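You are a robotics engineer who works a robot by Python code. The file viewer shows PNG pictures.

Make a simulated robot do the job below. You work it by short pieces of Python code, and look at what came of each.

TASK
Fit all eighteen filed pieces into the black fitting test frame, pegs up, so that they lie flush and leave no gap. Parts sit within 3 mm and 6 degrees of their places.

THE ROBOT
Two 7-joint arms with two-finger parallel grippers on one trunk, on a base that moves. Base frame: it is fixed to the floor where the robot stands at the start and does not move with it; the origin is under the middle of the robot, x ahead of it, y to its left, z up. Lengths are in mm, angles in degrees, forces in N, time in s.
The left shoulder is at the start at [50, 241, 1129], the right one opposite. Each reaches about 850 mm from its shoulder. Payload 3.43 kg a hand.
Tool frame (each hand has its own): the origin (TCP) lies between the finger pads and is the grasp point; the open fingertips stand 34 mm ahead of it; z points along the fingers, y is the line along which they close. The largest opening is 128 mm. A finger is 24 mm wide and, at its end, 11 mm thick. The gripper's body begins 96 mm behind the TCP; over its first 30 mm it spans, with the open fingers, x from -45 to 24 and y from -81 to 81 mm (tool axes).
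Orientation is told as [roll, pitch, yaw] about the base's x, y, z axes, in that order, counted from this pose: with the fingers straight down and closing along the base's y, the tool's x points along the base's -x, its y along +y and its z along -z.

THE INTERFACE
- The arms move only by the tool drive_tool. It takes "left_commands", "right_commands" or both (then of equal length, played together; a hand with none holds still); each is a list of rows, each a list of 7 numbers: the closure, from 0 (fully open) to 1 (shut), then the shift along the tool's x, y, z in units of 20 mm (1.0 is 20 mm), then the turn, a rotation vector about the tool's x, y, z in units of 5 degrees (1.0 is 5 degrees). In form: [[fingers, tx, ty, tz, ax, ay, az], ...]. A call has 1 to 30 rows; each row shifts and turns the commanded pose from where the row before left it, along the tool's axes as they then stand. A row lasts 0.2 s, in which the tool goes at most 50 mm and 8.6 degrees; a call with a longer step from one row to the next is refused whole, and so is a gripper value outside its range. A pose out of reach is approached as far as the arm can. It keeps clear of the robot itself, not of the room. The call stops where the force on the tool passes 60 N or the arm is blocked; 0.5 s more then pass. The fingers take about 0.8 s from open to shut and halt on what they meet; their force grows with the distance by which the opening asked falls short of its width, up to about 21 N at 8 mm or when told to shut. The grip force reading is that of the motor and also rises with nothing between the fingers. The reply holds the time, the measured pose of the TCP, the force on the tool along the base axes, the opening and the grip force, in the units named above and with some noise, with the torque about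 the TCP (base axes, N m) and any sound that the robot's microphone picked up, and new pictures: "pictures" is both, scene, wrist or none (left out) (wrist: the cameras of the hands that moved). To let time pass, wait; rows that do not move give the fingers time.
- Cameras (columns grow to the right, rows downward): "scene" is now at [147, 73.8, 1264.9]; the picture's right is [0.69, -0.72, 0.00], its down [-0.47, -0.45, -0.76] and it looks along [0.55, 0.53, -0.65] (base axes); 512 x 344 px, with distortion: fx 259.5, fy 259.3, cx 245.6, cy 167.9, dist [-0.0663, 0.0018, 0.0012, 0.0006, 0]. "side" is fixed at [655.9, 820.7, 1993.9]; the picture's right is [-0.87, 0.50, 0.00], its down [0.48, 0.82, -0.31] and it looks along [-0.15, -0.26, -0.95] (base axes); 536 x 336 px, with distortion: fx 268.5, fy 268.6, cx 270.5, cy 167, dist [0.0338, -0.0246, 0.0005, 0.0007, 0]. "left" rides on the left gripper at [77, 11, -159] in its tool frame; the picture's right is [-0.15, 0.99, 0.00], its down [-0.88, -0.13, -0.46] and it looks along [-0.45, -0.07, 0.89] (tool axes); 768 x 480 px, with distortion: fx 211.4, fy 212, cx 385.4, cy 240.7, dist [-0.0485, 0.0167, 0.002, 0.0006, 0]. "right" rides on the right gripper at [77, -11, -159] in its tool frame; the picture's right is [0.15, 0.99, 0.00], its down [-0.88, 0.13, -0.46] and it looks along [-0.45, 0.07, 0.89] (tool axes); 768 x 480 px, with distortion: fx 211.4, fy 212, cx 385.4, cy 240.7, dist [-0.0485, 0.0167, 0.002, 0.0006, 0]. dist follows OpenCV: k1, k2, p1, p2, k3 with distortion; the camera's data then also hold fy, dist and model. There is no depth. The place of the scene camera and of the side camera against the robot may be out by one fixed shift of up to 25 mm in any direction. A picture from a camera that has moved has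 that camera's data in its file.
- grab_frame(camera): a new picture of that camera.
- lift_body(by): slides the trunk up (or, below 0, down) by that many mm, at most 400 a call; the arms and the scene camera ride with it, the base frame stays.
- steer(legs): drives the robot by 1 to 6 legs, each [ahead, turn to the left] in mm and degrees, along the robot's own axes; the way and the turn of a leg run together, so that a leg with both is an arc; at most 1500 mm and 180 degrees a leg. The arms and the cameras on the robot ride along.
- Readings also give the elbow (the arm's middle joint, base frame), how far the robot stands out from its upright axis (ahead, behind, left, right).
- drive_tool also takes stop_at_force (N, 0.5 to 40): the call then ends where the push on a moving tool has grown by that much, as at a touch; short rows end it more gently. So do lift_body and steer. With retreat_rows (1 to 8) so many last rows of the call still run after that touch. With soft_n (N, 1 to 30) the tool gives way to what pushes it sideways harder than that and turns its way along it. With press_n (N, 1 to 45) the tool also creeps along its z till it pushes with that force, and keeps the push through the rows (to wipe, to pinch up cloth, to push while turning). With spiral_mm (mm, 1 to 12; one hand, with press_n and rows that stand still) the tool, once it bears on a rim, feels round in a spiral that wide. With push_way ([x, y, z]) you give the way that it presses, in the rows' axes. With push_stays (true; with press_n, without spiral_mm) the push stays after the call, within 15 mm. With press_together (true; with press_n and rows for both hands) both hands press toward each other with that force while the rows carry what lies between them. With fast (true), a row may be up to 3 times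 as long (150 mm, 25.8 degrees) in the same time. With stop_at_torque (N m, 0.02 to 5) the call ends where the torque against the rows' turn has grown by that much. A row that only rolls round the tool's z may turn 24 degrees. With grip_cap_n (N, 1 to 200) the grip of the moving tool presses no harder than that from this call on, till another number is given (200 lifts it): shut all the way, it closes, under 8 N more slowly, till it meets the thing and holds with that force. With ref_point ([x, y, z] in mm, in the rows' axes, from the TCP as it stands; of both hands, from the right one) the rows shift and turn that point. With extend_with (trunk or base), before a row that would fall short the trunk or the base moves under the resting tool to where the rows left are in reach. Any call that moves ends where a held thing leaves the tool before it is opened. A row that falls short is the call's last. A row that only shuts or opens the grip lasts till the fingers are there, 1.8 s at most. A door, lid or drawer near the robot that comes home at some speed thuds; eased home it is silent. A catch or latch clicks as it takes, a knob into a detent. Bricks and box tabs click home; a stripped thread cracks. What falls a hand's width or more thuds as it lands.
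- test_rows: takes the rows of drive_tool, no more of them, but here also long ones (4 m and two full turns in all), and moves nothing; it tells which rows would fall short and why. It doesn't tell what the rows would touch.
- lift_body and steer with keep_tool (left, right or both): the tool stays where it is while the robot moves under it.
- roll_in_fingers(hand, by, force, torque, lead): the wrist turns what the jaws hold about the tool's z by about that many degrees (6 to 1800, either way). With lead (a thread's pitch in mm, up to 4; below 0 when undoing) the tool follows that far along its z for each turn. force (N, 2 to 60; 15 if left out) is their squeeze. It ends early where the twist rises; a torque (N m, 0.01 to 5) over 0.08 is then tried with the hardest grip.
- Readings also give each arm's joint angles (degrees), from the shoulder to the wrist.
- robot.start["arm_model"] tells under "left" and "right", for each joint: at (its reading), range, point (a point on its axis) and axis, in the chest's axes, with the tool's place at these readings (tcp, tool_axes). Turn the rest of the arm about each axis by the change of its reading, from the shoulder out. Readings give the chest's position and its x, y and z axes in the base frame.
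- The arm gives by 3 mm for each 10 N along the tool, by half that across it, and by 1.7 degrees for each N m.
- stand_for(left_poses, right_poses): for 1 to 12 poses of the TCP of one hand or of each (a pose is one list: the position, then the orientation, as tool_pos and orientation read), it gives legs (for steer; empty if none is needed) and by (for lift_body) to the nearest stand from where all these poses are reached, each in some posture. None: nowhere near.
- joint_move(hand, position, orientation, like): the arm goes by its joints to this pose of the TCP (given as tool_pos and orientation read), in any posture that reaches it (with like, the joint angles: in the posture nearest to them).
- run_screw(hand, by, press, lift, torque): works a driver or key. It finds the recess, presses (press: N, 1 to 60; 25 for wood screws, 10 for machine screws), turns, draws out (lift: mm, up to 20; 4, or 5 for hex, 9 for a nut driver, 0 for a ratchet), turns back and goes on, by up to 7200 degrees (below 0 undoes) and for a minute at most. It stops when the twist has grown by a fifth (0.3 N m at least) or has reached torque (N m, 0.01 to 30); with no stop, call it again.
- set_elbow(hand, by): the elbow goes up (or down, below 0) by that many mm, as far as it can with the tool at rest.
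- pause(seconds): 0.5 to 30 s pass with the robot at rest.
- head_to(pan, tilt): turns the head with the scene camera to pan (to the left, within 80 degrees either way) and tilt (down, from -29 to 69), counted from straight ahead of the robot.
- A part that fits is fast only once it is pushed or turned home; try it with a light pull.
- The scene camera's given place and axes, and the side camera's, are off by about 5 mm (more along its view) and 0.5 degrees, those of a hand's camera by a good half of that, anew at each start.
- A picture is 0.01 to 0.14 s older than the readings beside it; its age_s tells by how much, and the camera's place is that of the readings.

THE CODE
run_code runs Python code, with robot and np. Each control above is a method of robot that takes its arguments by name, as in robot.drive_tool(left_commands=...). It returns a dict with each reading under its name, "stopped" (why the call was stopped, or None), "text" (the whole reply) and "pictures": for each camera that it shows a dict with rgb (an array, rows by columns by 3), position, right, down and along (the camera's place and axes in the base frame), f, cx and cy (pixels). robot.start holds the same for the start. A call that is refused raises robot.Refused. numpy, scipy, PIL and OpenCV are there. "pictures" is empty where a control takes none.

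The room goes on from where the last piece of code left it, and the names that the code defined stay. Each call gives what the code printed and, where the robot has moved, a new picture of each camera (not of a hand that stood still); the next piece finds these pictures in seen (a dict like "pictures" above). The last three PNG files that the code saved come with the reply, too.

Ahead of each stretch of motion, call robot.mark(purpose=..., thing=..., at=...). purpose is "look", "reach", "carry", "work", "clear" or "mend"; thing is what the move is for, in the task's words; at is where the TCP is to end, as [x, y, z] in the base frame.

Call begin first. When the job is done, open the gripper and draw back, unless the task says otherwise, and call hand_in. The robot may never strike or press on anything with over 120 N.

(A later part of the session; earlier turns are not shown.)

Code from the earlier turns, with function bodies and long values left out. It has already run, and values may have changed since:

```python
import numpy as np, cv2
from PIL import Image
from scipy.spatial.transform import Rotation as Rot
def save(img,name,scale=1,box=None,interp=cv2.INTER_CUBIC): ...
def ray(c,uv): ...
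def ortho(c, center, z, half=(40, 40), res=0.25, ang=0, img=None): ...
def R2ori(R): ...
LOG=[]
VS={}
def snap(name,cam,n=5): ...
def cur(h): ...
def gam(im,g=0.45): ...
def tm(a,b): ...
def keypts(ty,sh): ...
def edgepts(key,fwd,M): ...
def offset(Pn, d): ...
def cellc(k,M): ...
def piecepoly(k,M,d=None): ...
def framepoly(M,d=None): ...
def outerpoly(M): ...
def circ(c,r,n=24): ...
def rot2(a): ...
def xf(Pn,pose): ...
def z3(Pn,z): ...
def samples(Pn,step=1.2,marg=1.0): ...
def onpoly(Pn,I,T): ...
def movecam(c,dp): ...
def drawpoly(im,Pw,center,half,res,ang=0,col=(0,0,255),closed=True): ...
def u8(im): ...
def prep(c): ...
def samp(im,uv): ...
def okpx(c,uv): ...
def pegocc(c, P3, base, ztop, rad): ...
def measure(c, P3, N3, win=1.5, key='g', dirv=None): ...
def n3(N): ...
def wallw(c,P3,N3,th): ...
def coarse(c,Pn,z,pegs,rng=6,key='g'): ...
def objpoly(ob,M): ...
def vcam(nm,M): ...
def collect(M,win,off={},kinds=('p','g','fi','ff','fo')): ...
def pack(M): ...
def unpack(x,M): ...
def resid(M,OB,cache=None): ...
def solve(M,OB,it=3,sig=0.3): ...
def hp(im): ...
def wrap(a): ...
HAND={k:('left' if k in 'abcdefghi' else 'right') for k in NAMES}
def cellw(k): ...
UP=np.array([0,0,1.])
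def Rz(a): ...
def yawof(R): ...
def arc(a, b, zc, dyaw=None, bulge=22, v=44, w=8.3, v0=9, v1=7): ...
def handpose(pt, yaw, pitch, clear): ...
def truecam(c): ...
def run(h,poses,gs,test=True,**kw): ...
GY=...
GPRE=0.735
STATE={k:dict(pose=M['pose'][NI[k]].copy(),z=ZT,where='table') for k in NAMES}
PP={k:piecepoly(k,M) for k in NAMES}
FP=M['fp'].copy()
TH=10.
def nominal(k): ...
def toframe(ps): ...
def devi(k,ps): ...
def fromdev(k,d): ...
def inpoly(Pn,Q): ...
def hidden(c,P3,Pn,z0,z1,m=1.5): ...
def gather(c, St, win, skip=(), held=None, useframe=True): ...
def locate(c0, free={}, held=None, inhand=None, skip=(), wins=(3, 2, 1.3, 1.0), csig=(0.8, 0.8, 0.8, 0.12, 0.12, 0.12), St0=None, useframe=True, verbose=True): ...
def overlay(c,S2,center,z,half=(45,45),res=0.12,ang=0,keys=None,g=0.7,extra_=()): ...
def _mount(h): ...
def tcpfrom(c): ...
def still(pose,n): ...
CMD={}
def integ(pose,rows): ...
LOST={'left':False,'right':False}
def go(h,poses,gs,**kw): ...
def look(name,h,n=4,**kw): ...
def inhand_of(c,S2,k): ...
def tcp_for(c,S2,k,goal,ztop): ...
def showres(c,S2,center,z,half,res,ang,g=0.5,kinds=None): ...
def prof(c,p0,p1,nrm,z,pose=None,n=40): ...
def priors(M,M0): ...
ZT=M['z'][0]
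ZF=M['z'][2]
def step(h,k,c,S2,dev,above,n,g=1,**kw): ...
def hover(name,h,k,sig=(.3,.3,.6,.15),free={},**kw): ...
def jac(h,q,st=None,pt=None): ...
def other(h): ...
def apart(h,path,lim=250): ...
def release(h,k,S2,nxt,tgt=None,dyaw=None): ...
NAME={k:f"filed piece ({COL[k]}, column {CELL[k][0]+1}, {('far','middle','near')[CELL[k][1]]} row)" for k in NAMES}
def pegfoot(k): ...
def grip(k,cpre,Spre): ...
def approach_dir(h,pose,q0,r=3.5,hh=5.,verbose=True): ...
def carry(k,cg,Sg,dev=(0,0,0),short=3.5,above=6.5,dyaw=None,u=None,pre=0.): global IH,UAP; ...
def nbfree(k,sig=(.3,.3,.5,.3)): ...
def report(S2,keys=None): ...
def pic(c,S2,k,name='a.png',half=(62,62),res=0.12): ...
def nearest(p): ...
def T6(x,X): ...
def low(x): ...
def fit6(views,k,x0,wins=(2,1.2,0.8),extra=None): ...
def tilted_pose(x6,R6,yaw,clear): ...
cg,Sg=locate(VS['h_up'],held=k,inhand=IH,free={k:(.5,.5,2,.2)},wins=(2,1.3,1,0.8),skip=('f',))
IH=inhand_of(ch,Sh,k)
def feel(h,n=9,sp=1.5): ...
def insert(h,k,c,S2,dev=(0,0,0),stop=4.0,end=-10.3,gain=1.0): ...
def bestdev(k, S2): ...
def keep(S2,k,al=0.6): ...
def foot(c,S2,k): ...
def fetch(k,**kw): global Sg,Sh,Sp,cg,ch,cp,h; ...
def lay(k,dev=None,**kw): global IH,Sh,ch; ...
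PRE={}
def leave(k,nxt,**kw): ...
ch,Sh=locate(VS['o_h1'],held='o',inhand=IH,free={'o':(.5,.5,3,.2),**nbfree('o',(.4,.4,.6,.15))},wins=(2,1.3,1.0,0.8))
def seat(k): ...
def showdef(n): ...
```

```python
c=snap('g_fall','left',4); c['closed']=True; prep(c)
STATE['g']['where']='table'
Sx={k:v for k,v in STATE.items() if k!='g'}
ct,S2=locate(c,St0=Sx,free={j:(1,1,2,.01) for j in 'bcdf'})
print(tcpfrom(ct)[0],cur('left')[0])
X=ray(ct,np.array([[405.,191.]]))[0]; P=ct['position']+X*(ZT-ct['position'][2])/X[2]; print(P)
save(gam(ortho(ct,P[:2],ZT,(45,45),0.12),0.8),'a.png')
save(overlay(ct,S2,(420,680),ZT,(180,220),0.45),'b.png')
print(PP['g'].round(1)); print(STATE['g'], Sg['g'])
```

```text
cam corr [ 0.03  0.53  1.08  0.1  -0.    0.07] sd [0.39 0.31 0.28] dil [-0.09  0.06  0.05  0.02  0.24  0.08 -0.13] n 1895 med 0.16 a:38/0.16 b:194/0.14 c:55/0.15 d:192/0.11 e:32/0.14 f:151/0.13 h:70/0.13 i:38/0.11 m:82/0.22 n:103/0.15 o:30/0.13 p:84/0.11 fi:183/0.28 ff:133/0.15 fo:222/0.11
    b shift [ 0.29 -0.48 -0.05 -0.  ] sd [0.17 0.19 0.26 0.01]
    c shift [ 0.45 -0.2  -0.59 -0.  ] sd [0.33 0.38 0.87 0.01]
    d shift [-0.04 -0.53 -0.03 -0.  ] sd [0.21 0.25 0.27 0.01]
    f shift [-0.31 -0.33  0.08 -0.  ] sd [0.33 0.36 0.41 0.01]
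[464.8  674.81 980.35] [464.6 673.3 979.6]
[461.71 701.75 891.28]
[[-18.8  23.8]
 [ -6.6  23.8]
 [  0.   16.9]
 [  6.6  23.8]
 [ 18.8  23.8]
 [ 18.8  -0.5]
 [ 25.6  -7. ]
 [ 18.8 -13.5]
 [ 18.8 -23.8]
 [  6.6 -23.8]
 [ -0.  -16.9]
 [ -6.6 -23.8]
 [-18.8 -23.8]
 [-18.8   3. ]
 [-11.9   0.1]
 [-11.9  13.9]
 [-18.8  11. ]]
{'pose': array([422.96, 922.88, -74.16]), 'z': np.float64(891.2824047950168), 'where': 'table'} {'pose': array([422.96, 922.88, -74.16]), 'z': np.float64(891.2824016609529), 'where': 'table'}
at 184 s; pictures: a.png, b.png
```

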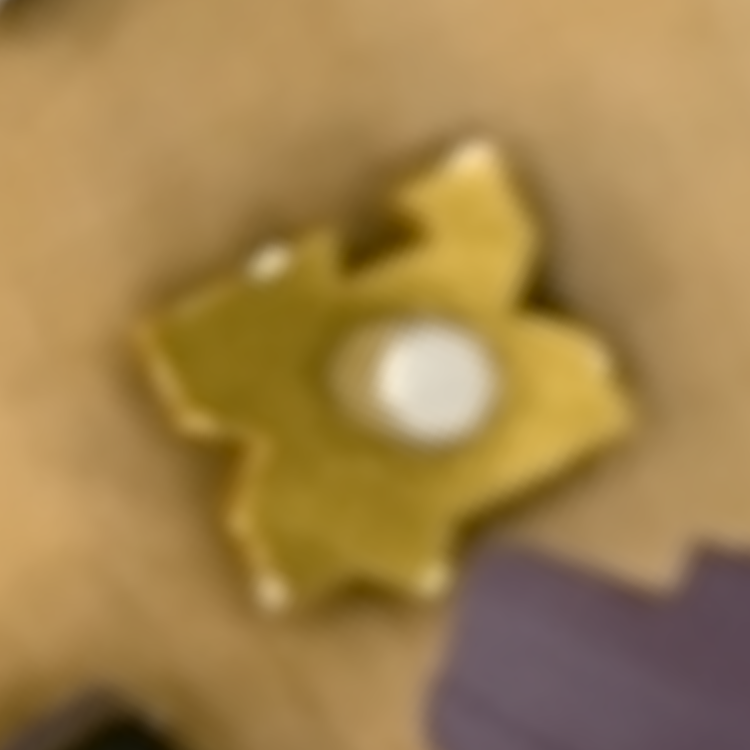

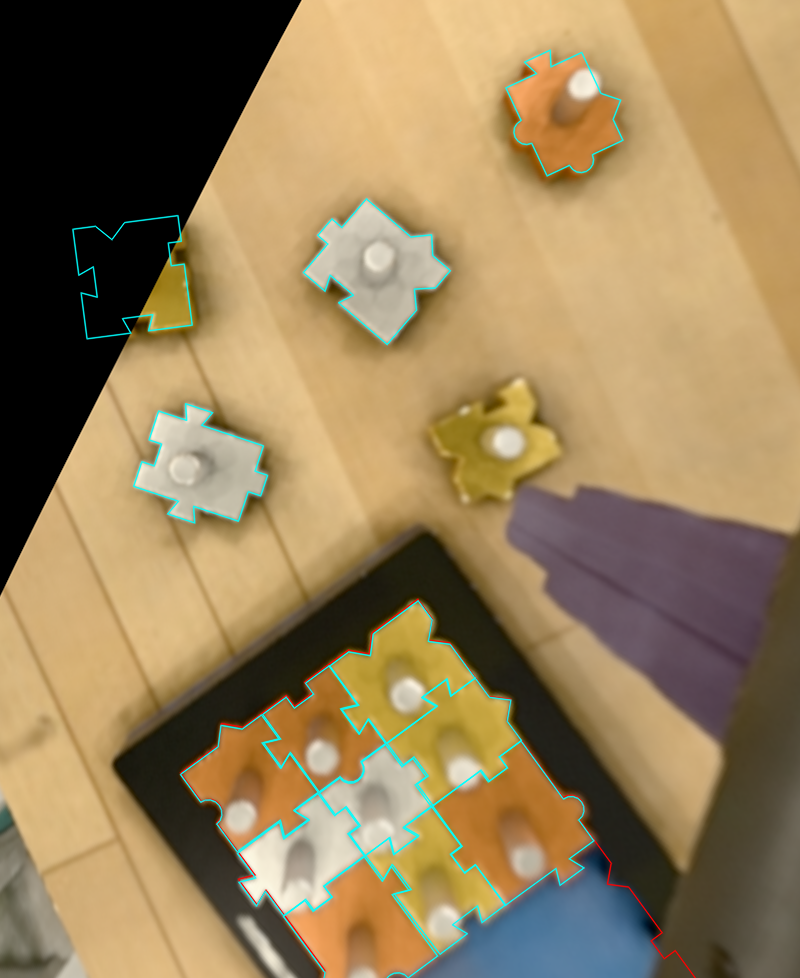

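```python
STATE['g'].update(pose=np.array([463.,701.3,-63.]),z=ZT,where='table')
ct,S2=locate(c,free={'g':(3,3,8,.01),**{j:(.5,.5,1,.01) for j in 'bdf'}},wins=(4,3,2,1.3,1.0))
print(S2['g']); save(overlay(ct,S2,S2['g']['pose'][:2],ZT,(45,45),0.12),'a.png')
for i,L in enumerate(LOG):
    if 'rows' in L and len(L['rows'])>=8 and all(w[0]==1 for w in L['rows']) and np.abs(np.array(L['rows'])[:,1:3]).max()>0.5:
        W=np.array(L['rows']); hh=L['hand']
        print(i,hh,L['t'],len(W),'vmax',np.linalg.norm(W[:,1:4],axis=1).max().round(2),'amax',np.linalg.norm(np.diff(W[:,1:4],axis=0),axis=1).max().round(2),'wmax',np.abs(W[:,6]).max().round(2),'prev open/grip',LOG[i-1][hh+'_opening'],LOG[i-1][hh+'_gripper_force'],'end',L[hh+'_opening'],L[hh+'_wrist_force'],L[hh+'_ft_torque'],L['stopped'])
        if L['stopped']: print(W.round(2)[:10]); print([l for l in L['text'].split('\n') if 'sound' in l or 'hear' in l or 'thud' in l])
```

```text
cam corr [ 0.05  0.61  1.32  0.12 -0.    0.05] sd [0.36 0.3  0.19] dil [-0.05  0.07  0.06  0.16  0.03  0.1  -0.11] n 2090 med 0.17 a:38/0.14 b:194/0.14 c:55/0.58 d:192/0.11 e:32/0.14 f:151/0.14 g:170/0.17 h:70/0.12 i:38/0.17 m:82/0.27 n:103/0.15 o:30/0.16 p:84/0.11 fi:183/0.29 ff:133/0.16 fo:223/0.11
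    g shift [-0.28  0.21  1.17  0.  ] sd [0.21 0.18 0.43 0.01]
    b shift [ 0.22 -0.3  -0.06 -0.  ] sd [0.14 0.15 0.25 0.01]
    d shift [-0.01 -0.27 -0.04 -0.  ] sd [0.17 0.18 0.26 0.01]
    f shift [-0.16 -0.02  0.05 -0.  ] sd [0.26 0.25 0.39 0.01]
{'pose': array([462.72, 701.51, -61.83]), 'z': np.float64(891.2824114563047), 'where': 'table'}
9 right 35.9 15 vmax 2.12 amax 1.25 wmax 1.6 prev open/grip 12.4 21.2 end 12.4 [1.5, -8.5, 16.8] [1.06, 1.2, 0.4] None
19 left 55.8 18 vmax 2.01 amax 1.03 wmax 1.51 prev open/grip 12.4 21.3 end 12.4 [1.0, -0.2, -1.4] [0.05, 0.03, 0.0] None
25 left 67.6 16 vmax 2.08 amax 1.3 wmax 1.56 prev open/grip 12.2 20.9 end 0.2 [-0.8, -0.7, -0.6] [0.02, -0.03, 0.0] stopped in row 11 (left hand): the held thing left the tool; the commanded pose is now the measured one
[[ 1.    0.    0.   -0.69  0.    0.    0.  ]
 [ 1.    0.    0.   -1.23  0.    0.    0.  ]
 [ 1.   -0.24 -0.68 -0.65  0.   -0.    1.13]
 [ 1.   -0.8  -1.74 -0.16  0.    0.    1.56]
 [ 1.   -1.12 -1.75 -0.09  0.    0.    1.42]
 [ 1.   -1.33 -1.6  -0.05  0.    0.    1.33]
 [ 1.   -1.5  -1.44 -0.03  0.    0.    1.29]
 [ 1.   -1.66 -1.26 -0.01  0.    0.    1.27]
 [ 1.   -1.79 -1.07  0.01  0.    0.    1.27]
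 [ 1.   -1.89 -0.86  0.03  0.    0.    1.3 ]]
[]
29 left 76.6 15 vmax 1.79 amax 0.87 wmax 0.87 prev open/grip 12.0 21.3 end 12.0 [-0.2, -1.2, -2.3] [-0.01, -0.01, -0.01] None
37 left 107.2 13 vmax 1.6 amax 0.89 wmax 1.46 prev open/grip 12.3 21.2 end 12.3 [-0.4, 0.2, -2.1] [0.0, -0.01, -0.02] None
43 right 121.6 21 vmax 1.84 amax 0.91 wmax 0.5 prev open/grip 12.3 21.7 end 12.3 [0.0, 0.3, -2.1] [-0.02, -0.03, 0.02] None
49 right 135.0 21 vmax 1.09 amax 0.71 wmax 1.62 prev open/grip 12.3 21.2 end 12.3 [-0.4, -0.3, -1.4] [-0.01, -0.05, 0.0] None
54 right 147.1 17 vmax 1.64 amax 0.91 wmax 1.61 prev open/grip 12.5 20.9 end 12.5 [-0.3, 0.3, -2.5] [-0.02, 0.01, 0.0] None
60 right 160.1 16 vmax 1.79 amax 0.94 wmax 1.63 prev open/grip 12.4 20.5 end 12.4 [-0.2, -0.5, -1.3] [0.04, 0.01, 0.02] None
65 left 173.0 17 vmax 1.87 amax 0.89 wmax 1.0 prev open/grip 12.3 21.4 end 12.3 [0.7, 0.1, -1.9] [0.01, -0.01, -0.01] None
70 left 184.4 19 vmax 1.86 amax 0.91 wmax 0.31 prev open/grip 12.4 20.9 end 0.0 [-0.3, -1.1, 0.3] [0.0, 0.01, 0.04] stopped in row 13 (left hand): the held thing left the tool; the commanded pose is now the measured one
[[ 1.   -0.    0.   -0.58  0.    0.    0.  ]
 [ 1.   -0.    0.   -1.09  0.    0.    0.  ]
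 [ 1.   -0.13 -0.16 -0.79  0.    0.   -0.14]
 [ 1.   -0.49 -0.62 -0.12  0.    0.   -0.22]
 [ 1.   -0.68 -0.89 -0.09  0.    0.   -0.24]
 [ 1.   -0.86 -1.17 -0.08  0.    0.   -0.27]
 [ 1.   -1.02 -1.46 -0.06  0.    0.   -0.3 ]
 [ 1.   -1.02 -1.56 -0.04  0.    0.   -0.3 ]
 [ 1.   -0.98 -1.58 -0.02  0.    0.   -0.3 ]
 [ 1.   -0.94 -1.61 -0.01  0.    0.   -0.29]]
[]
at 184 s; pictures: a.png
```

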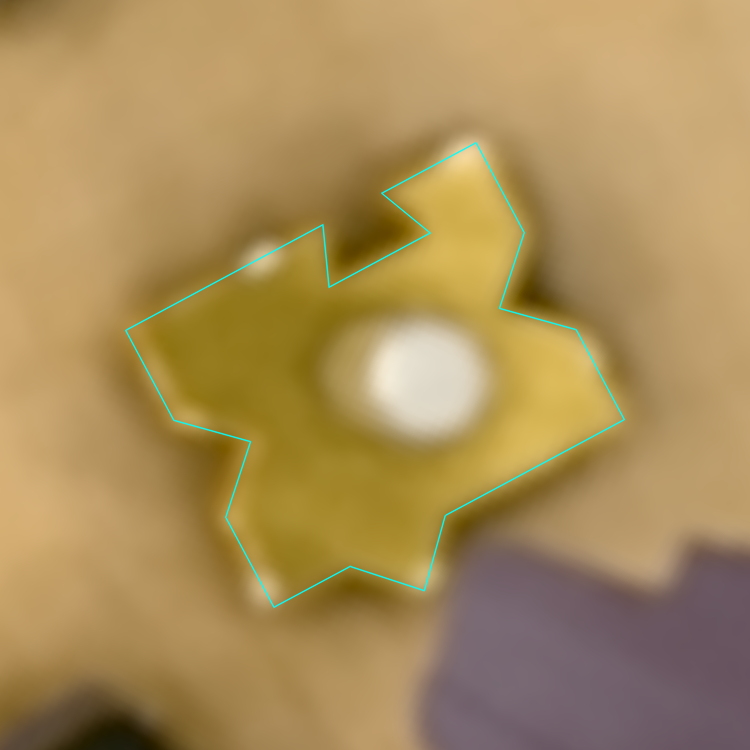

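```python
code16='''
def carry(k,cg,Sg,dev=(0,0,0),short=3.5,above=6.5,dyaw=None,u=None,pre=0.,v=26,bulge=8,purpose='carry'):
    global IH,UAP
    h=HAND[k]; IH=inhand_of(cg,Sg,k); STATE[k].update(pose=Sg[k]['pose'].copy(),where='hand')
    goal=fromdev(k,np.array(dev,float)+[0,0,pre]); tgt=tcp_for(cg,Sg,k,goal,ZF+TH+above)
    if u is None: u=approach_dir(h,tgt,[65,45,-60,100,70,-100,0] if h=='left' else [90,20,-95,90,-90,80,0])
    UAP=u; u3=np.r_[u,0]; sl=2.5
    b=(tgt[0]-(short+sl)*u3,tgt[1]); zc=b[0][2]+24
    path=arc(CMD[h],b,zc,dyaw=dyaw,bulge=bulge,v1=5,v=v,v0=6,soft=True)
    n=len(path); out=[]
    for i,(p,R) in enumerate(path):
        f=np.clip((zc-p[2])/24,0,1) if (i>n/2 and np.linalg.norm(p[:2]-b[0][:2])<1) else 0
        out.append((p+f*sl*u3,R))
    apart(h,out)
    robot.mark(purpose=purpose,thing=NAME[k]+' into the fitting test frame',at=(tgt[0]-UP*(above+9)).round(1).tolist())
    return go(h,out,1)
'''
open('lib16.py','w').write(code16); exec(code16)
STATE['g']['pose']=S2['g']['pose'].copy()
CMD['left']=tcpfrom(ct); LOST['left']=False
a=CMD['left']; print(R2ori(a[1]))
GY['g']=(R2ori(a[1])[2],0)
b=handpose(pegfoot('g'),*GY['g'],22)
path=[(np.r_[a[0][:2]+(b[0]-a[0])[:2]*s,a[0][2]+(b[0]-a[0])[2]*z],a[1]@Rot.from_rotvec(Rot.from_matrix(a[1].T@b[1]).as_rotvec()*s).as_matrix()) for s,z in [(0,0),(.2,.03),(.55,.15),(.85,.4),(1,.72),(1,1)]]
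robot.mark(purpose='mend',thing=NAME['g']+' that slipped onto the bench',at=handpose(pegfoot('g'),*GY['g'],2.7)[0].round(1).tolist())
go('left',path,GPRE)
PRE['g']=look('g_pre2','left',free={'g':(1,1,2,.01)}); foot(*PRE['g'],'g')
fetch('g')
```

```text
[  0.22   0.3  -18.46]
[left 5 rows] t=185.7 pos=[461.7 699.8 946.3] err=[-1.  -1.7 -1. ] rerr=[-0.03 -0.09 -0.14] F=[-0.5, -0.6, 0.5] open=34.0 grip=0.1 q=[82.5, 34.8, -83.7, 95.3, 84.0, -92.3, 23.9] chest=[49.3, 410.2, 1205.2] []
  cam corr [ 1.08 -0.09 -0.15  0.06  0.07 -0.02] sd [0.24 0.17 0.1 ] dil [-0.04  0.33  0.09  0.26] n 1679 med 0.22 a:38/0.24 b:194/0.23 c:52/0.23 d:192/0.13 e:24/0.09 f:150/0.22 g:122/0.14 h:62/0.18 i:38/0.21 m:82/0.25 n:91/0.23 o:30/0.21 p:62/0.17 fi:44/0.35 ff:30/0.18 fo:156/0.22
    g shift [-0.16  0.23 -0.34  0.  ] sd [0.17 0.17 0.44 0.01]
  tcp by camera [462.5  699.95 947.46] [  0.08  -0.09 -18.52] minus reading [0.8  0.15 1.16] minus cmd [-0.22 -1.56  0.17] [ 0.05 -0.11 -0.06]
  peg foot in tool axes [ 0.6   1.64 56.18]
[left 5 rows] t=187.5 pos=[463.8 702.3 926.7] err=[ 1.1 -0.  -1.3] rerr=[-0.03 -0.09 -0.08] F=[0.6, -0.3, -0.4] open=12.5 grip=21.0 q=[80.5, 34.9, -84.5, 94.6, 82.2, -90.4, 23.1] chest=[49.2, 410.2, 1205.2] []
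  cam corr [ 0.8  -0.69  0.56  0.14  0.04  0.07] sd [0.23 0.14 0.09] dil [0.28 0.   0.   0.05] n 1438 med 0.26 a:35/0.13 b:194/0.28 c:32/0.26 d:192/0.21 e:24/0.15 f:148/0.17 g:94/0.22 h:62/0.24 i:38/0.26 m:82/0.38 n:36/0.18 o:30/0.21 p:57/0.10 fo:124/0.37
    g shift [0.57 0.94 0.04 0.  ] sd [0.23 0.23 0.53 0.01]
  tcp by camera [463.29 703.39 927.44] [  0.05  -0.14 -18.56] minus reading [-0.51  1.09  0.74] minus cmd [ 0.4  -0.07 -0.41] [ 0.04 -0.23 -0.09]
  peg foot in tool axes [ 0.02 -0.77 36.15]
  approach [ 0.77 -0.64] frame axes [0.97 0.24] q [ 86.   3. -88.  79.  85. -91.  48.] dq [-0.42 -0.66 -0.34 -1.1  -0.37  0.48] margin [25.2  2.3 46.7  2.3 61.2 26.2] dz [-0.09 -0.   -0.07 -0.01 -0.07  0.09]
[left 14 rows] t=190.6 pos=[495.2 501.5 950.1] err=[ 1.3  1.1 -1. ] rerr=[-0.16 -0.03 -0.27] F=[0.8, 0.1, -1.7] open=12.5 grip=20.9 q=[83.5, 3.2, -84.9, 79.6, 82.7, -93.2, 47.7] chest=[49.4, 410.2, 1205.2] []
  cam corr [0.22 0.3  1.81 0.08 0.11 0.06] sd [0.26 0.14 0.11] dil [-0.07 -0.15  0.03  0.2   0.1   0.02  0.05] n 1599 med 0.19 a:43/0.17 d:68/0.29 e:47/0.17 f:51/0.44 g:84/0.18 h:36/0.29 i:30/0.14 k:6/0.23 m:82/0.11 n:50/0.14 o:30/0.12 p:93/0.12 fi:241/0.99 ff:206/0.24 fo:310/0.08
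    g shift [ 0.35 -0.07 -0.13  0.03] sd [0.26 0.21 0.55 0.2 ]
    e shift [-0.08  0.01 -0.16  0.  ] sd [0.27 0.22 0.47 0.15]
    n shift [ 0.04 -0.01  0.08  0.  ] sd [0.24 0.24 0.37 0.15]
    o shift [-0.17  0.06 -0.05  0.  ] sd [0.24 0.24 0.46 0.15]
  tcp by camera [494.26 502.35 952.41] [ -0.06  -0.06 -10.51] minus reading [-0.94  0.85  2.31] minus cmd [0.38 1.92 1.29] [-0.1   0.1  -0.28]
  == g dev [-3.49  1.   -0.41] above rim 7.32
  placed: e[-0.36, 0.24, 0.69]z+0.80 n[-0.33, 0.17, -0.03]z+0.80 o[-0.16, 0.24, 0.27]z+0.80
  peg foot in tool axes [-0.34 -0.77 36.13]
  aim [-0.13  0.07  0.  ]
at 191 s; pictures: scene, left, side, a.png
```

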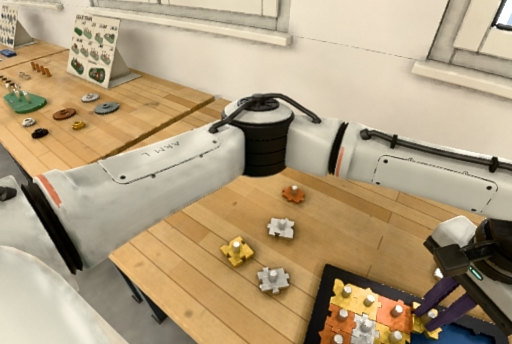

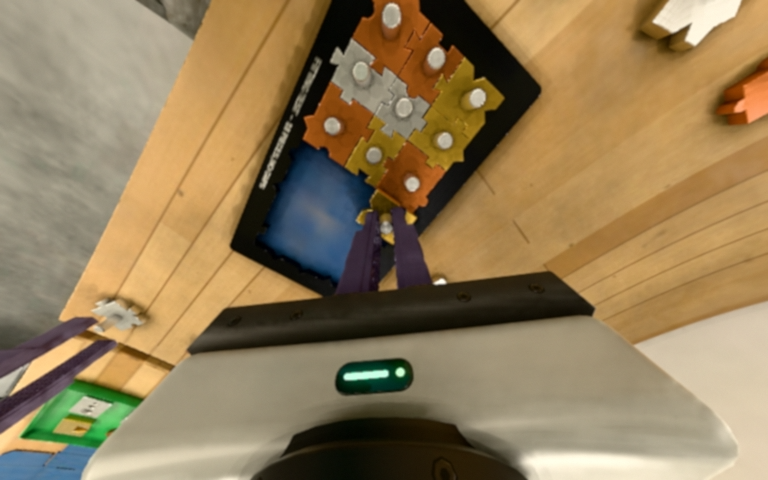

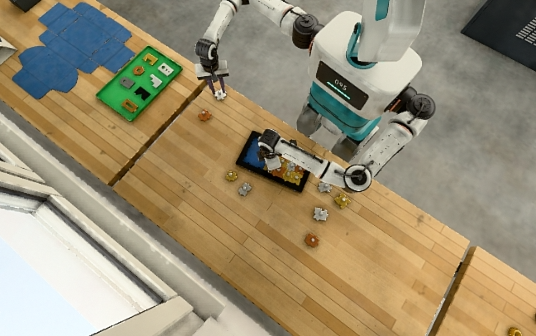

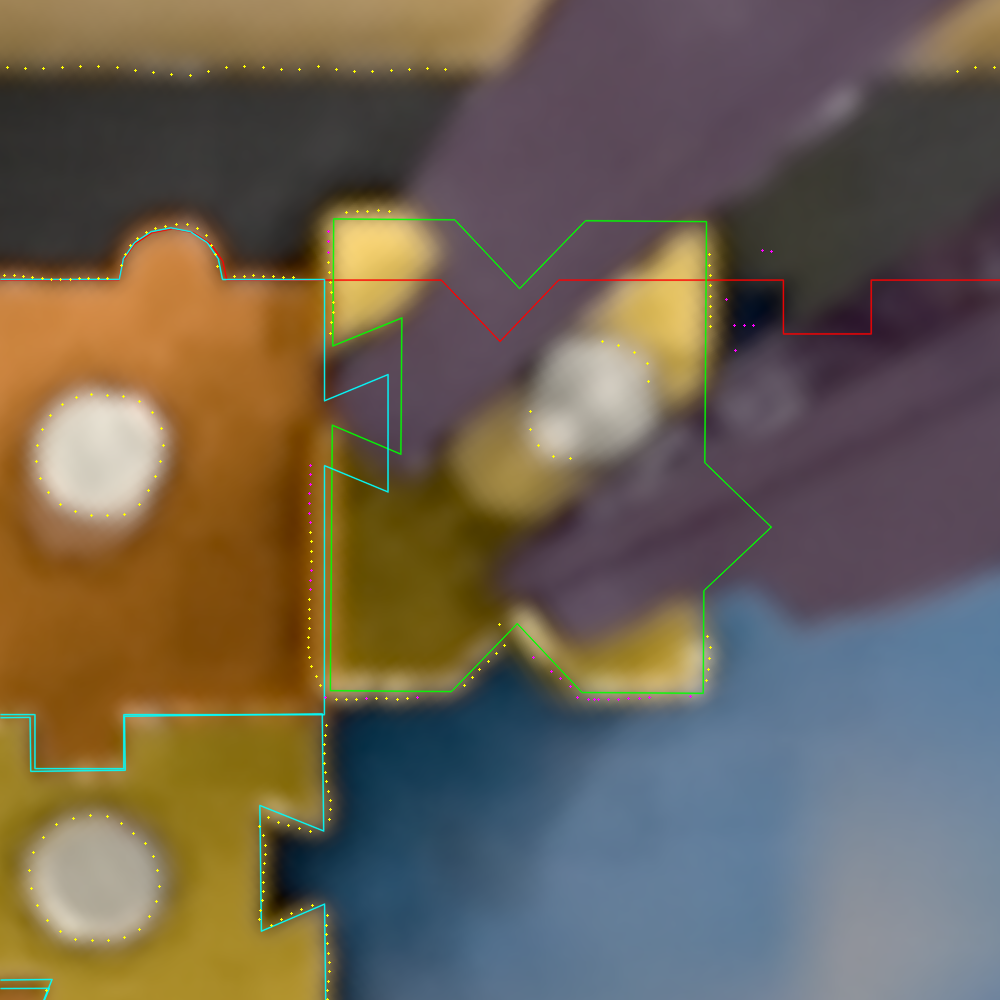

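```python
print(seat('g'))
```

```text
insert: correction [ 3.35 -0.94  0.41] from 7.32
[left 12 rows] t=193.2 pos=[496.3 496.9 934.4] err=[ 0.8 -2.2 -0.4] rerr=[-0.07 -0.13  0.1 ] F=[0.7, 0.2, 1.9] open=12.5 grip=21.4 q=[82.1, 2.5, -86.7, 78.4, 81.6, -91.1, 48.0] chest=[48.6, 410.4, 1208.7] []
  cam corr [0.31 0.25 0.99 0.07 0.1  0.06] sd [0.27 0.16 0.11] dil [-0.04 -0.05  0.03  0.19  0.03 -0.28  0.02] n 1499 med 0.18 a:43/0.22 d:37/0.76 e:46/0.14 g:86/0.22 h:10/0.11 i:28/0.16 m:82/0.10 n:93/0.14 o:30/0.12 p:92/0.10 fi:253/0.63 ff:210/0.20 fo:289/0.08
    g shift [-0.02 -0.06  0.12  0.01] sd [0.17 0.17 0.44 0.15]
    e shift [-0.08 -0.04 -0.11  0.  ] sd [0.23 0.2  0.41 0.1 ]
    n shift [-0.13  0.22 -0.23 -0.01] sd [0.21 0.13 0.28 0.1 ]
    o shift [-0.06  0.09 -0.01  0.  ] sd [0.2  0.2  0.39 0.1 ]
  tcp by camera [495.61 497.66 935.26] [ -0.03  -0.12 -10.04] minus reading [-0.69  0.76  0.86] minus cmd [ 0.39 -0.01  1.45] [-0.05  0.01 -0.15]
  == g dev [ 1.16 -0.68  0.18] above rim -9.82
  placed: e[-0.35, 0.17, 0.64]z+0.80 n[-0.6, 0.19, -0.29]z+0.79 o[-0.21, 0.29, 0.28]z+0.80
height -9.817797648216924
-9.817797648216924
at 193 s; pictures: scene, left, side, b.png
```

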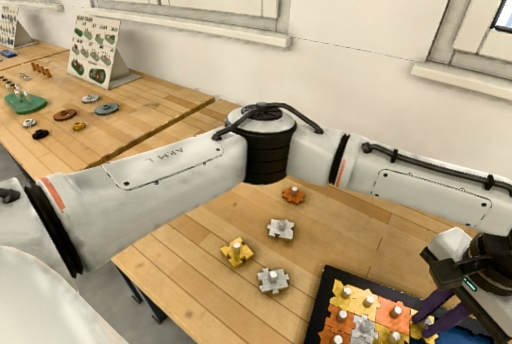

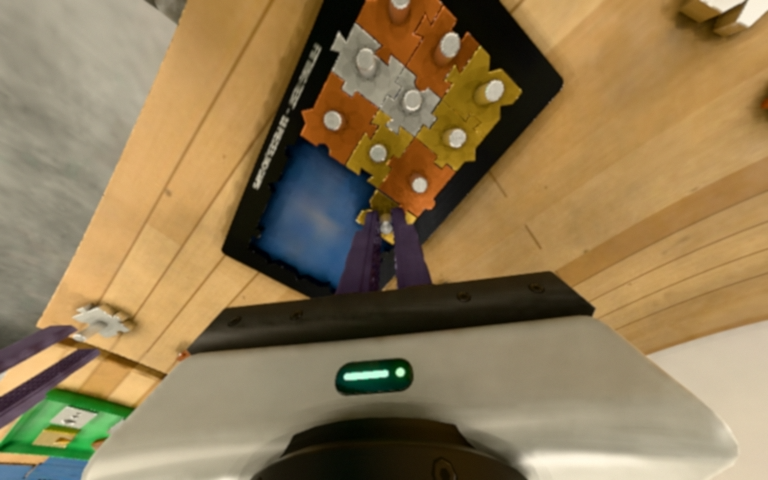

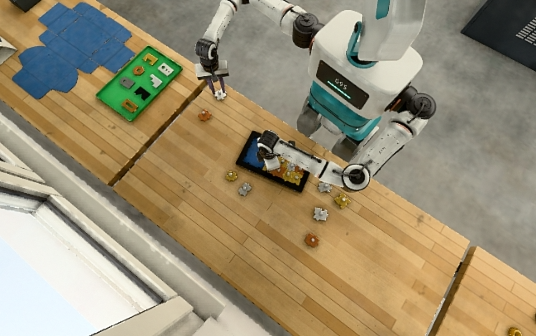

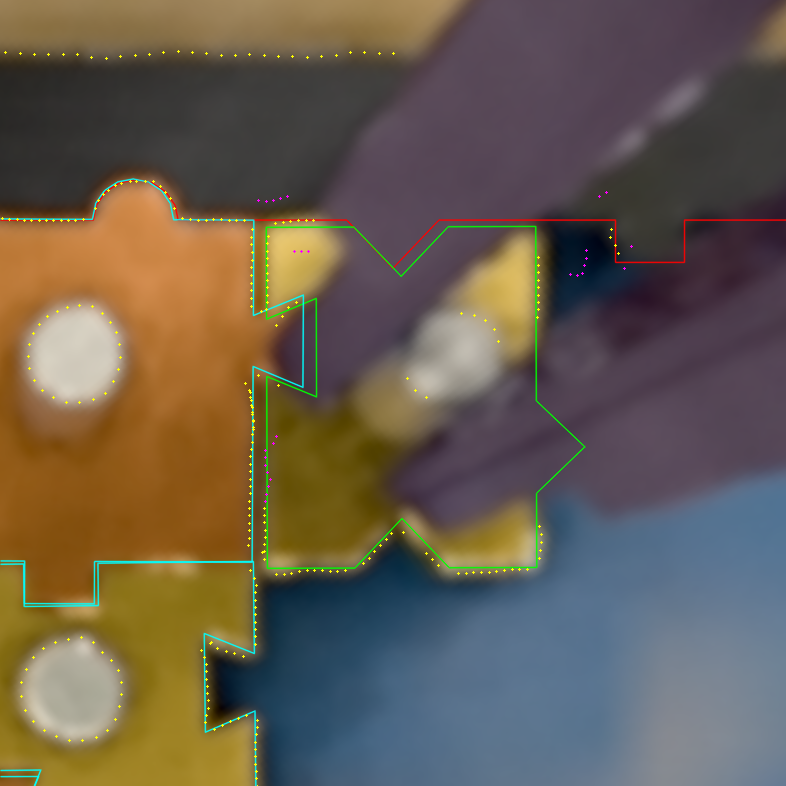

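```python
def snug(k,dev=(0,0,0),gain=1.0,dz=0.3):
    global ch,Sh,IH
    h=HAND[k]; keep(Sh,k); IH=inhand_of(ch,Sh,k); e=(np.array(dev,float)-devi(k,Sh[k]['pose']))*gain
    a=CMD[h]; Z=Rz(e[2]); b=(a[0]+np.r_[rot2(FP[2])@e[:2],dz],Z@a[1])
    go(h,[a,b],1)
    n=sum(1 for v in VS if v.startswith(k+'_h'))+1
    ch,Sh=hover(k+'_h%d'%n,h,k,sig=(.25,.25,.8,.15),free=nbfree(k,(.3,.3,.5,.1)),wins=(2,1.3,1.0,0.8)); report(Sh,nbfree(k))
    pic(ch,Sh,k,'b.png',half=(55,55),res=0.14)
snug('g',(-0.2,0.1,0),gain=1.2)
```

```text
[left 1 rows] t=193.6 pos=[494.7 497.5 935.6] err=[-0.4 -2.   1.1] rerr=[-0.24 -0.14  0.05] F=[0.9, -1.7, 2.4] open=12.5 grip=20.6 q=[82.1, 2.8, -86.6, 78.7, 81.6, -91.1, 47.9] chest=[48.7, 410.3, 1208.6] []
  cam corr [ 1.03 -0.42  1.17  0.08  0.    0.02] sd [0.26 0.15 0.11] dil [-0.06 -0.07  0.03  0.15  0.07 -0.05  0.06] n 1504 med 0.18 a:43/0.22 d:40/0.18 e:46/0.14 g:85/0.31 h:10/0.12 i:29/0.10 m:82/0.09 n:90/0.25 o:30/0.09 p:92/0.13 fi:250/0.61 ff:211/0.21 fo:289/0.09
    g shift [-0.01 -0.06  0.08  0.01] sd [0.17 0.18 0.45 0.15]
    e shift [-0.08 -0.02 -0.2   0.  ] sd [0.24 0.19 0.42 0.1 ]
    n shift [-0.05 -0.25 -0.16 -0.  ] sd [0.21 0.18 0.31 0.1 ]
    o shift [-0.03  0.03 -0.13  0.  ] sd [0.2  0.19 0.39 0.1 ]
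  tcp by camera [495.35 498.32 935.22] [ -0.08  -0.1  -10.07] minus reading [ 0.65  0.82 -0.38] minus cmd [ 0.24 -1.21  0.74] [-0.09  0.04  0.08]
  == g dev [ 0.52 -0.58  0.24] above rim -9.86
  placed: e[-0.38, 0.13, 0.49]z+0.80 n[-0.32, -0.01, -0.36]z+0.80 o[-0.21, 0.28, 0.15]z+0.80
at 194 s; pictures: scene, side, b.png
```

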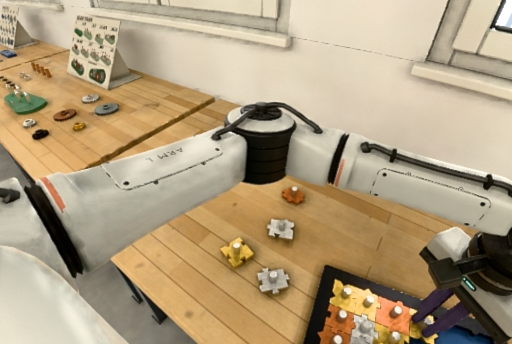

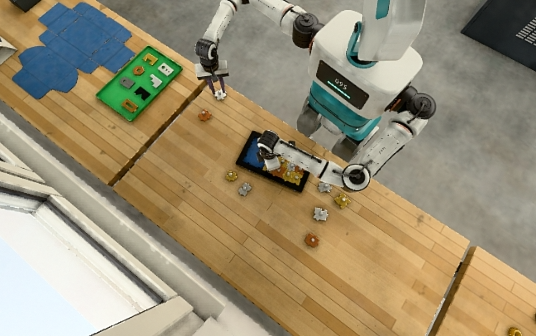

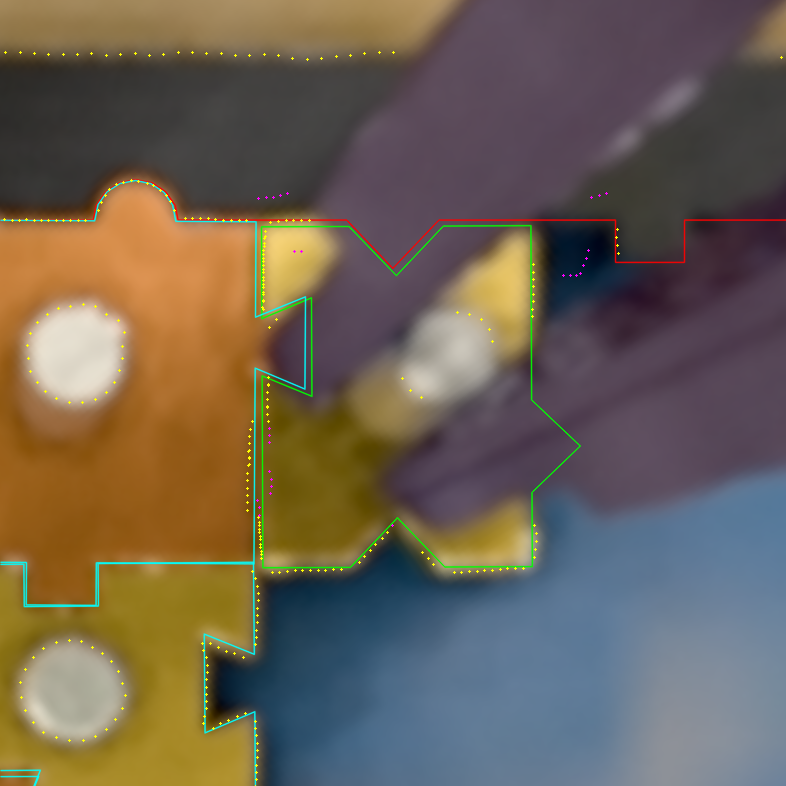

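```python
leave('g','f')
fetch('f')
```

```text
[left 1 rows] t=194.8 pos=[494.6 497.7 935.5] err=[-0.6 -1.5  0.8] rerr=[-0.1  -0.07  0.03] F=[-0.5, 0.1, -0.3] open=21.4 grip=0.0 q=[82.1, 2.7, -86.6, 78.7, 81.6, -91.1, 48.0] chest=[48.8, 410.4, 1208.6] []
[left 13 rows] t=197.8 pos=[494.1 849.5 945.4] err=[-0.2  0.5 -1.9] rerr=[-0.11 -0.2  -0.1 ] F=[-0.7, -0.6, -0.3] open=34.4 grip=0.0 q=[82.9, 41.6, -83.1, 75.0, 84.4, -90.5, 13.5] chest=[48.7, 410.5, 1208.3] []
  cam corr [ 1.88 -0.15  0.71  0.    0.03  0.08] sd [0.35 0.23 0.34] dil [0.   0.   0.   0.02] n 878 med 0.3 b:163/0.29 c:68/0.32 d:192/0.28 f:117/0.30 h:23/0.57 i:38/0.26 m:82/0.21 o:30/0.26
    f shift [-0.21  0.09  0.05 -0.  ] sd [0.29 0.26 0.66 0.01]
  tcp by camera [493.36 850.16 946.5 ] [-0.2  -0.11 -1.89] minus reading [-0.74  0.66  1.1 ] minus cmd [-0.93  1.19 -0.79] [-0.2  -0.1   0.11]
  peg foot in tool axes [-0.66 -0.88 55.22]
[left 5 rows] t=199.6 pos=[496.1 847.4 926.1] err=[ 2.  -2.3 -1.9] rerr=[0.11 0.2  0.09] F=[0.2, -0.2, -0.5] open=12.7 grip=21.2 q=[81.1, 40.6, -83.6, 73.6, 83.4, -89.0, 13.2] chest=[48.8, 410.5, 1208.3] []
  cam corr [ 1.34 -0.09  0.95 -0.04  0.01 -0.09] sd [0.32 0.21 0.35] dil [ 0.    0.    0.   -0.06] n 692 med 0.32 b:116/0.25 c:32/0.28 d:192/0.27 f:102/0.66 i:38/0.23 m:82/0.32 o:30/0.30
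    f shift [ 0.04  0.07 -0.38  0.  ] sd [0.35 0.35 0.67 0.01]
  tcp by camera [494.95 848.82 926.83] [ 0.02  0.46 -1.93] minus reading [-1.15  1.42  0.73] minus cmd [ 0.16  0.   -1.74] [-0.12  0.38  0.05]
  peg foot in tool axes [ 0.54  0.28 35.56]
  approach [ 0.64 -0.77] frame axes [1.   0.07] q [ 87.  -0. -91.  91.  87. -90.  -7.] dq [-0.45 -0.62 -0.43 -0.98 -0.44  0.44] margin [66.4  2.2 56.4  2.3 50.2 53.6] dz [-0.09 -0.   -0.09 -0.01 -0.09  0.09]
STOPPED stopped in row 8 (left hand): the held thing left the tool; the commanded pose is now the measured one
[left 22 rows] t=201.6 pos=[482.1 770.3 975.6] err=[ 54.3 319.6  25.1] rerr=[-0.47 -0.36 59.21] F=[-0.2, -0.1, -0.2] open=0.2 grip=15.1 q=[84.5, 38.5, -81.5, 86.4, 85.3, -94.6, 8.5] chest=[49.3, 410.2, 1209.5] ['stopped in row 8 (left hand): the held thing left the tool; the commanded pose is now the measured one']
Traceback (most recent call last):
  File "code83", line 2, in <module>
    fetch('f')
    ~~~~~^^^^^
AssertionError
at 202 s; pictures: scene, left, side
```

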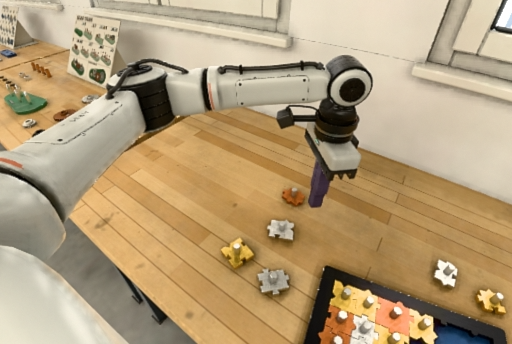

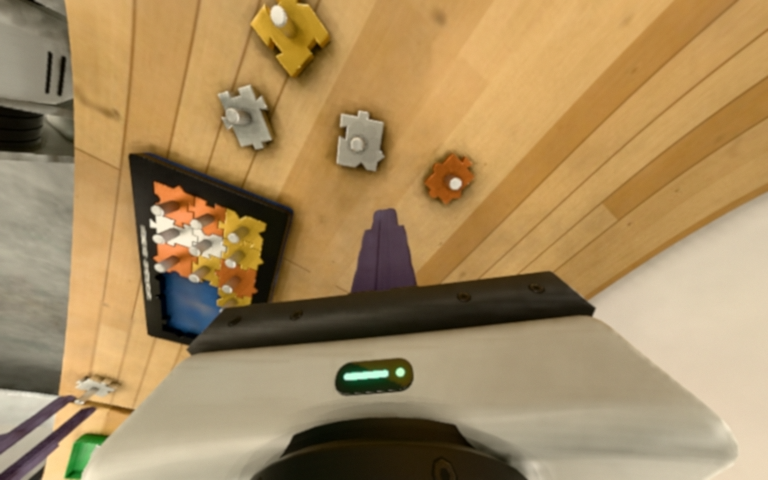

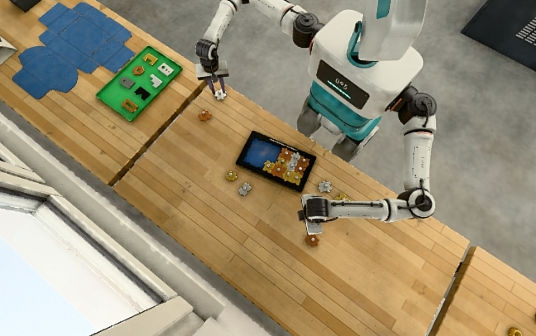

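```python
c=snap('f_fall','left',4); c['closed']=True; prep(c)
STATE['f']['where']='table'; f0=STATE['f']['pose'].copy()
ct,S2=locate(c,St0={k:v for k,v in STATE.items() if k!='f'},free={j:(1,1,2,.01) for j in 'bcd'})
S2['f']=dict(STATE['f'])
save(overlay(ct,S2,f0[:2],ZT,(60,60),0.16),'a.png')
print(f0,[v for v in VS])
tiles=[]
for v in VS:
    if v.endswith('_g') or '_g' in v:
        im=u8(gam(VS[v]['rgb'][180:260,350:425],0.7)); im=cv2.resize(np.ascontiguousarray(im),None,fx=4,fy=4,interpolation=cv2.INTER_CUBIC)
        cv2.putText(im,v+' '+VS[v]['cam'][0],(5,20),0,0.6,(255,255,255),2); tiles.append(im)
while len(tiles)%4: tiles.append(np.zeros_like(tiles[0]))
Image.fromarray(np.vstack([np.hstack(tiles[i:i+4]) for i in range(0,len(tiles),4)])).save('b.png')
```

```text
cam corr [ 0.08 -1.07 -0.29  0.17  0.06 -0.02] sd [0.45 0.35 0.44] dil [ 0.44  0.    0.   -0.1  -0.04  0.13] n 1315 med 0.17 a:33/0.12 b:182/0.13 c:157/0.22 d:192/0.13 e:30/0.31 g:43/0.29 h:62/0.12 i:38/0.19 m:82/0.29 n:54/0.18 o:30/0.12 p:53/0.10 fo:71/0.06
    b shift [-0.1  -0.15  0.19 -0.  ] sd [0.21 0.23 0.3  0.01]
    c shift [-0.03 -0.13  0.07 -0.  ] sd [0.28 0.29 0.31 0.01]
    d shift [-0.66 -0.07  0.02  0.  ] sd [0.26 0.28 0.27 0.01]
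[494.13 849.13  24.69] ['L1', 'R1', 'L2', 'R2', 'L3', 'R3', 'L4', 'R4', 'L5', 'R5', 'R6', 'R7', 'L0', 'R0', 'L00', 'R00', 'm_pre', 'm_pre2', 'm_g', 'm_h1', 'm_h2', 'i_pre', 'm_h3', 'm_h4', 'm_h5', 'm_h6', 'm_h7', 'm_h8', 'o_pre', 'i_g', 'i_h1', 'i_h2', 'i_h3', 'h_pre', 'h_g', 'h_h1', 'h_pre2', 'h_g2', 'h_up', 'h_h2', 'h_h3', 'h_h4', 'h_h5', 'a_pre', 'a_g', 'a_h1', 'a_h2', 'a_h3', 'e_pre', 'o_g', 'o_h1', 'o_h2', 'o_h3', 'j_pre', 'j_g', 'j_h1', 'j_h2', 'n_pre', 'n_g', 'n_h1', 'n_h2', 'n_h3', 'p_pre', 'p_g', 'p_h1', 'p_h2', 'r_pre', 'e_pre2', 'e_g', 'e_h1', 'e_h2', 'g_pre', 'g_g', 'g_fall', 'g_pre2', 'g_h1', 'g_h2', 'g_h3', 'f_pre', 'f_g', 'f_fall']
at 202 s; pictures: a.png, b.png
```

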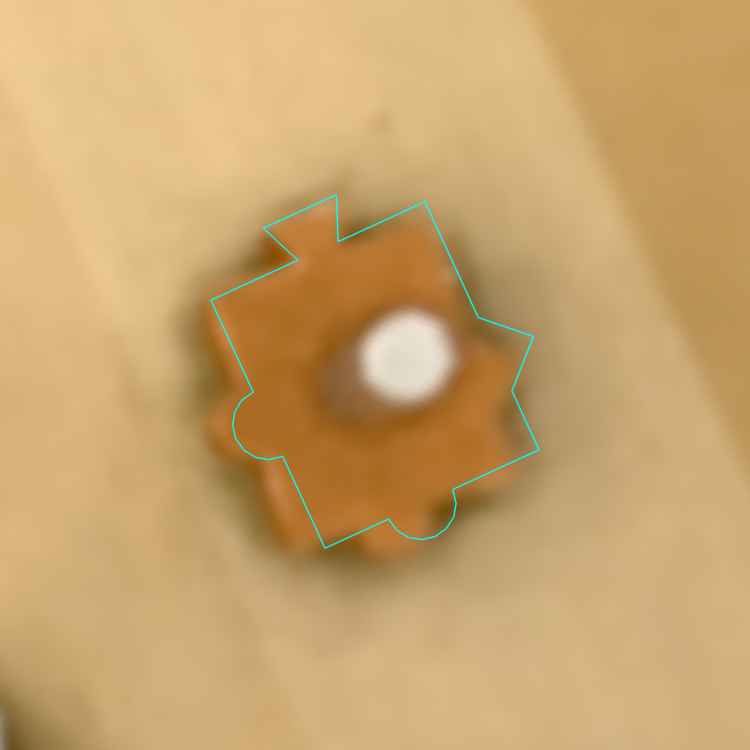

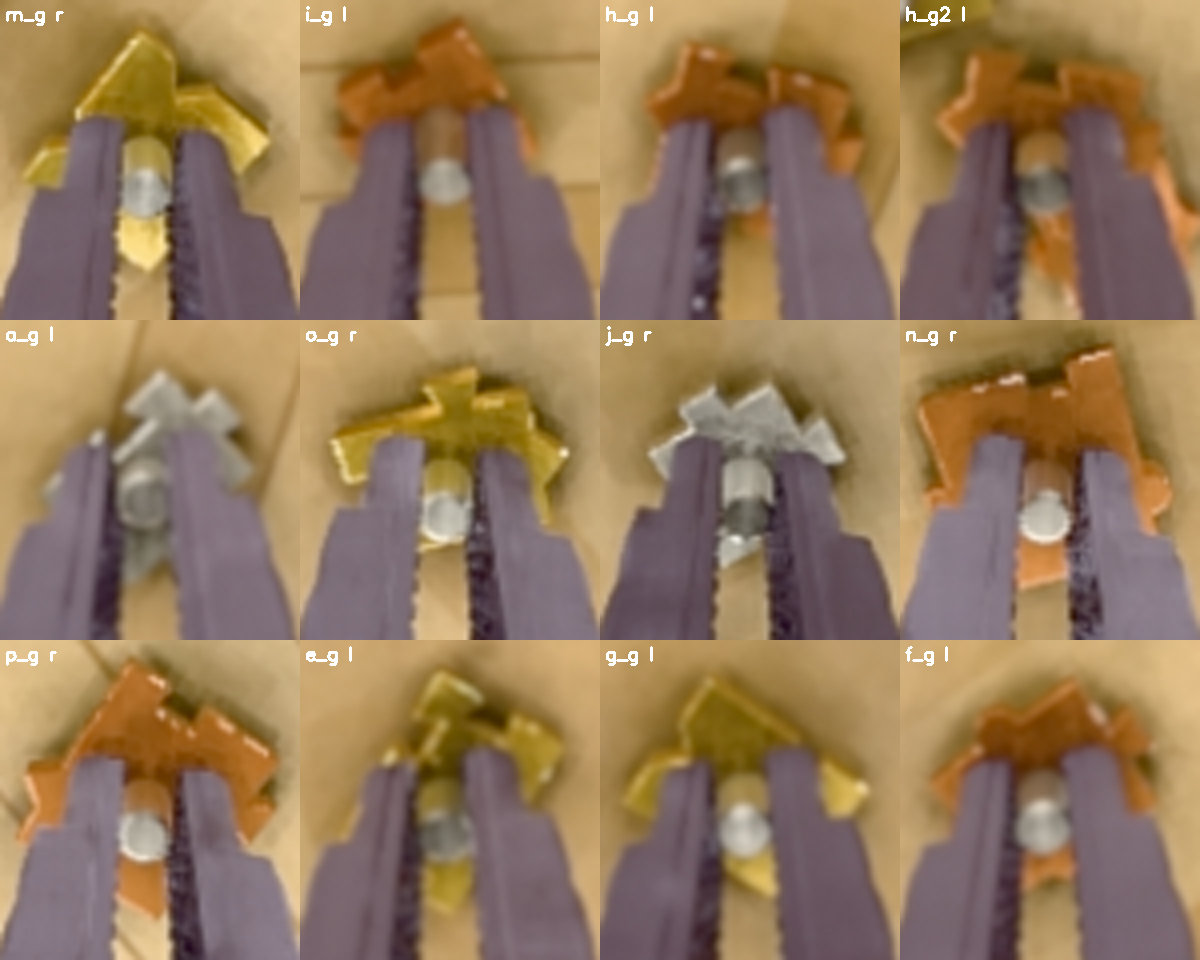

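```python
pairs=[('m_g','m_h1'),('i_g','i_h1'),('a_g','a_h1'),('o_g','o_h1'),('j_g','j_h1'),('n_g','n_h1'),('p_g','p_h1'),('e_g','e_h1'),('g_g','g_h1'),('h_up','h_h2')]
def tile(v):
    im=u8(gam(VS[v]['rgb'][205:245,372:402],0.8)); im=cv2.resize(np.ascontiguousarray(im),None,fx=8,fy=8,interpolation=cv2.INTER_CUBIC)
    for y in range(0,320,40): cv2.line(im,(0,y),(12,y),(0,255,0),1); cv2.line(im,(228,y),(240,y),(0,255,0),1); im[y,::6]=(0,255,0)
    cv2.putText(im,v,(15,20),0,0.6,(255,255,255),2); return im
T=[np.hstack([tile(a),tile(b),np.zeros((320,10,3),np.uint8)]) for a,b in pairs[:9]]
Image.fromarray(np.vstack([np.hstack(T[i:i+3]) for i in range(0,9,3)])).save('a.png')
L=LOG[-1]; print(L['text'])
print(np.round(L['rows'],2)[:9])
print(LOG[24]['left_tool_pos'],LOG[25]['left_tool_pos'],LOG[28]['left_tool_pos'])
```

```text
t: 201.6
left_tool_pos: [482.1, 770.3, 975.6]
left_orientation: [0.0, -0.1, -21.2]
left_wrist_force: [-0.2, -0.1, -0.2]
left_ft_torque: [-0.06, -0.04, -0.01]
left_opening: 0.2
left_gripper_force: 15.1
left_joint angles: [84.5, 38.5, -81.5, 86.4, 85.3, -94.6, 8.5]
left_elbow: [213.3, 899.0, 1190.0]
right_tool_pos: [521.5, 69.0, 946.3]
right_orientation: [0.1, 0.2, -110.0]
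right_wrist_force: [-0.4, 0.2, -0.4]
right_ft_torque: [0.0, -0.02, -0.01]
right_opening: 34.4
right_gripper_force: 0.1
right_joint angles: [86.8, 92.2, -92.2, 112.1, -91.8, 84.7, -32.5]
right_elbow: [270.9, -100.2, 1208.4]
left joints allow a turn about the tool's z of: [180.0, -160.0]
trunk travel left (down, up): [-380.0, 21.0]
robot x, y, heading: [49.8, 408.3, 17.7]
stands out: [581.0, 280.0, 486.0, 608.0]
chest position: [49.3, 410.2, 1209.5]
chest axes: [[0.9532, 0.3022, -0.0003], [-0.3022, 0.9532, -0.0007], [0.0001, 0.0008, 1.0]]
head pan, tilt: [43.8, 40.3]
stopped in row 8 (left hand): the held thing left the tool; the commanded pose is now the measured one
[[ 1.    0.    0.   -0.58  0.    0.    0.  ]
 [ 1.    0.    0.   -1.08  0.    0.    0.  ]
 [ 1.    0.03 -0.16 -0.73 -0.    0.    0.49]
 [ 1.    0.07 -0.77 -0.08 -0.    0.    0.91]
 [ 1.    0.02 -1.08 -0.05 -0.    0.    0.93]
 [ 1.   -0.08 -1.26 -0.04 -0.    0.    0.96]
 [ 1.   -0.19 -1.25 -0.03 -0.    0.    0.9 ]
 [ 1.   -0.29 -1.23 -0.02 -0.    0.    0.86]
 [ 1.   -0.38 -1.21 -0.02 -0.    0.    0.84]]
[502.6, 958.5, 929.5] [411.6, 724.1, 986.9] [466.6, 877.6, 976.6]
at 202 s; pictures: a.png
```

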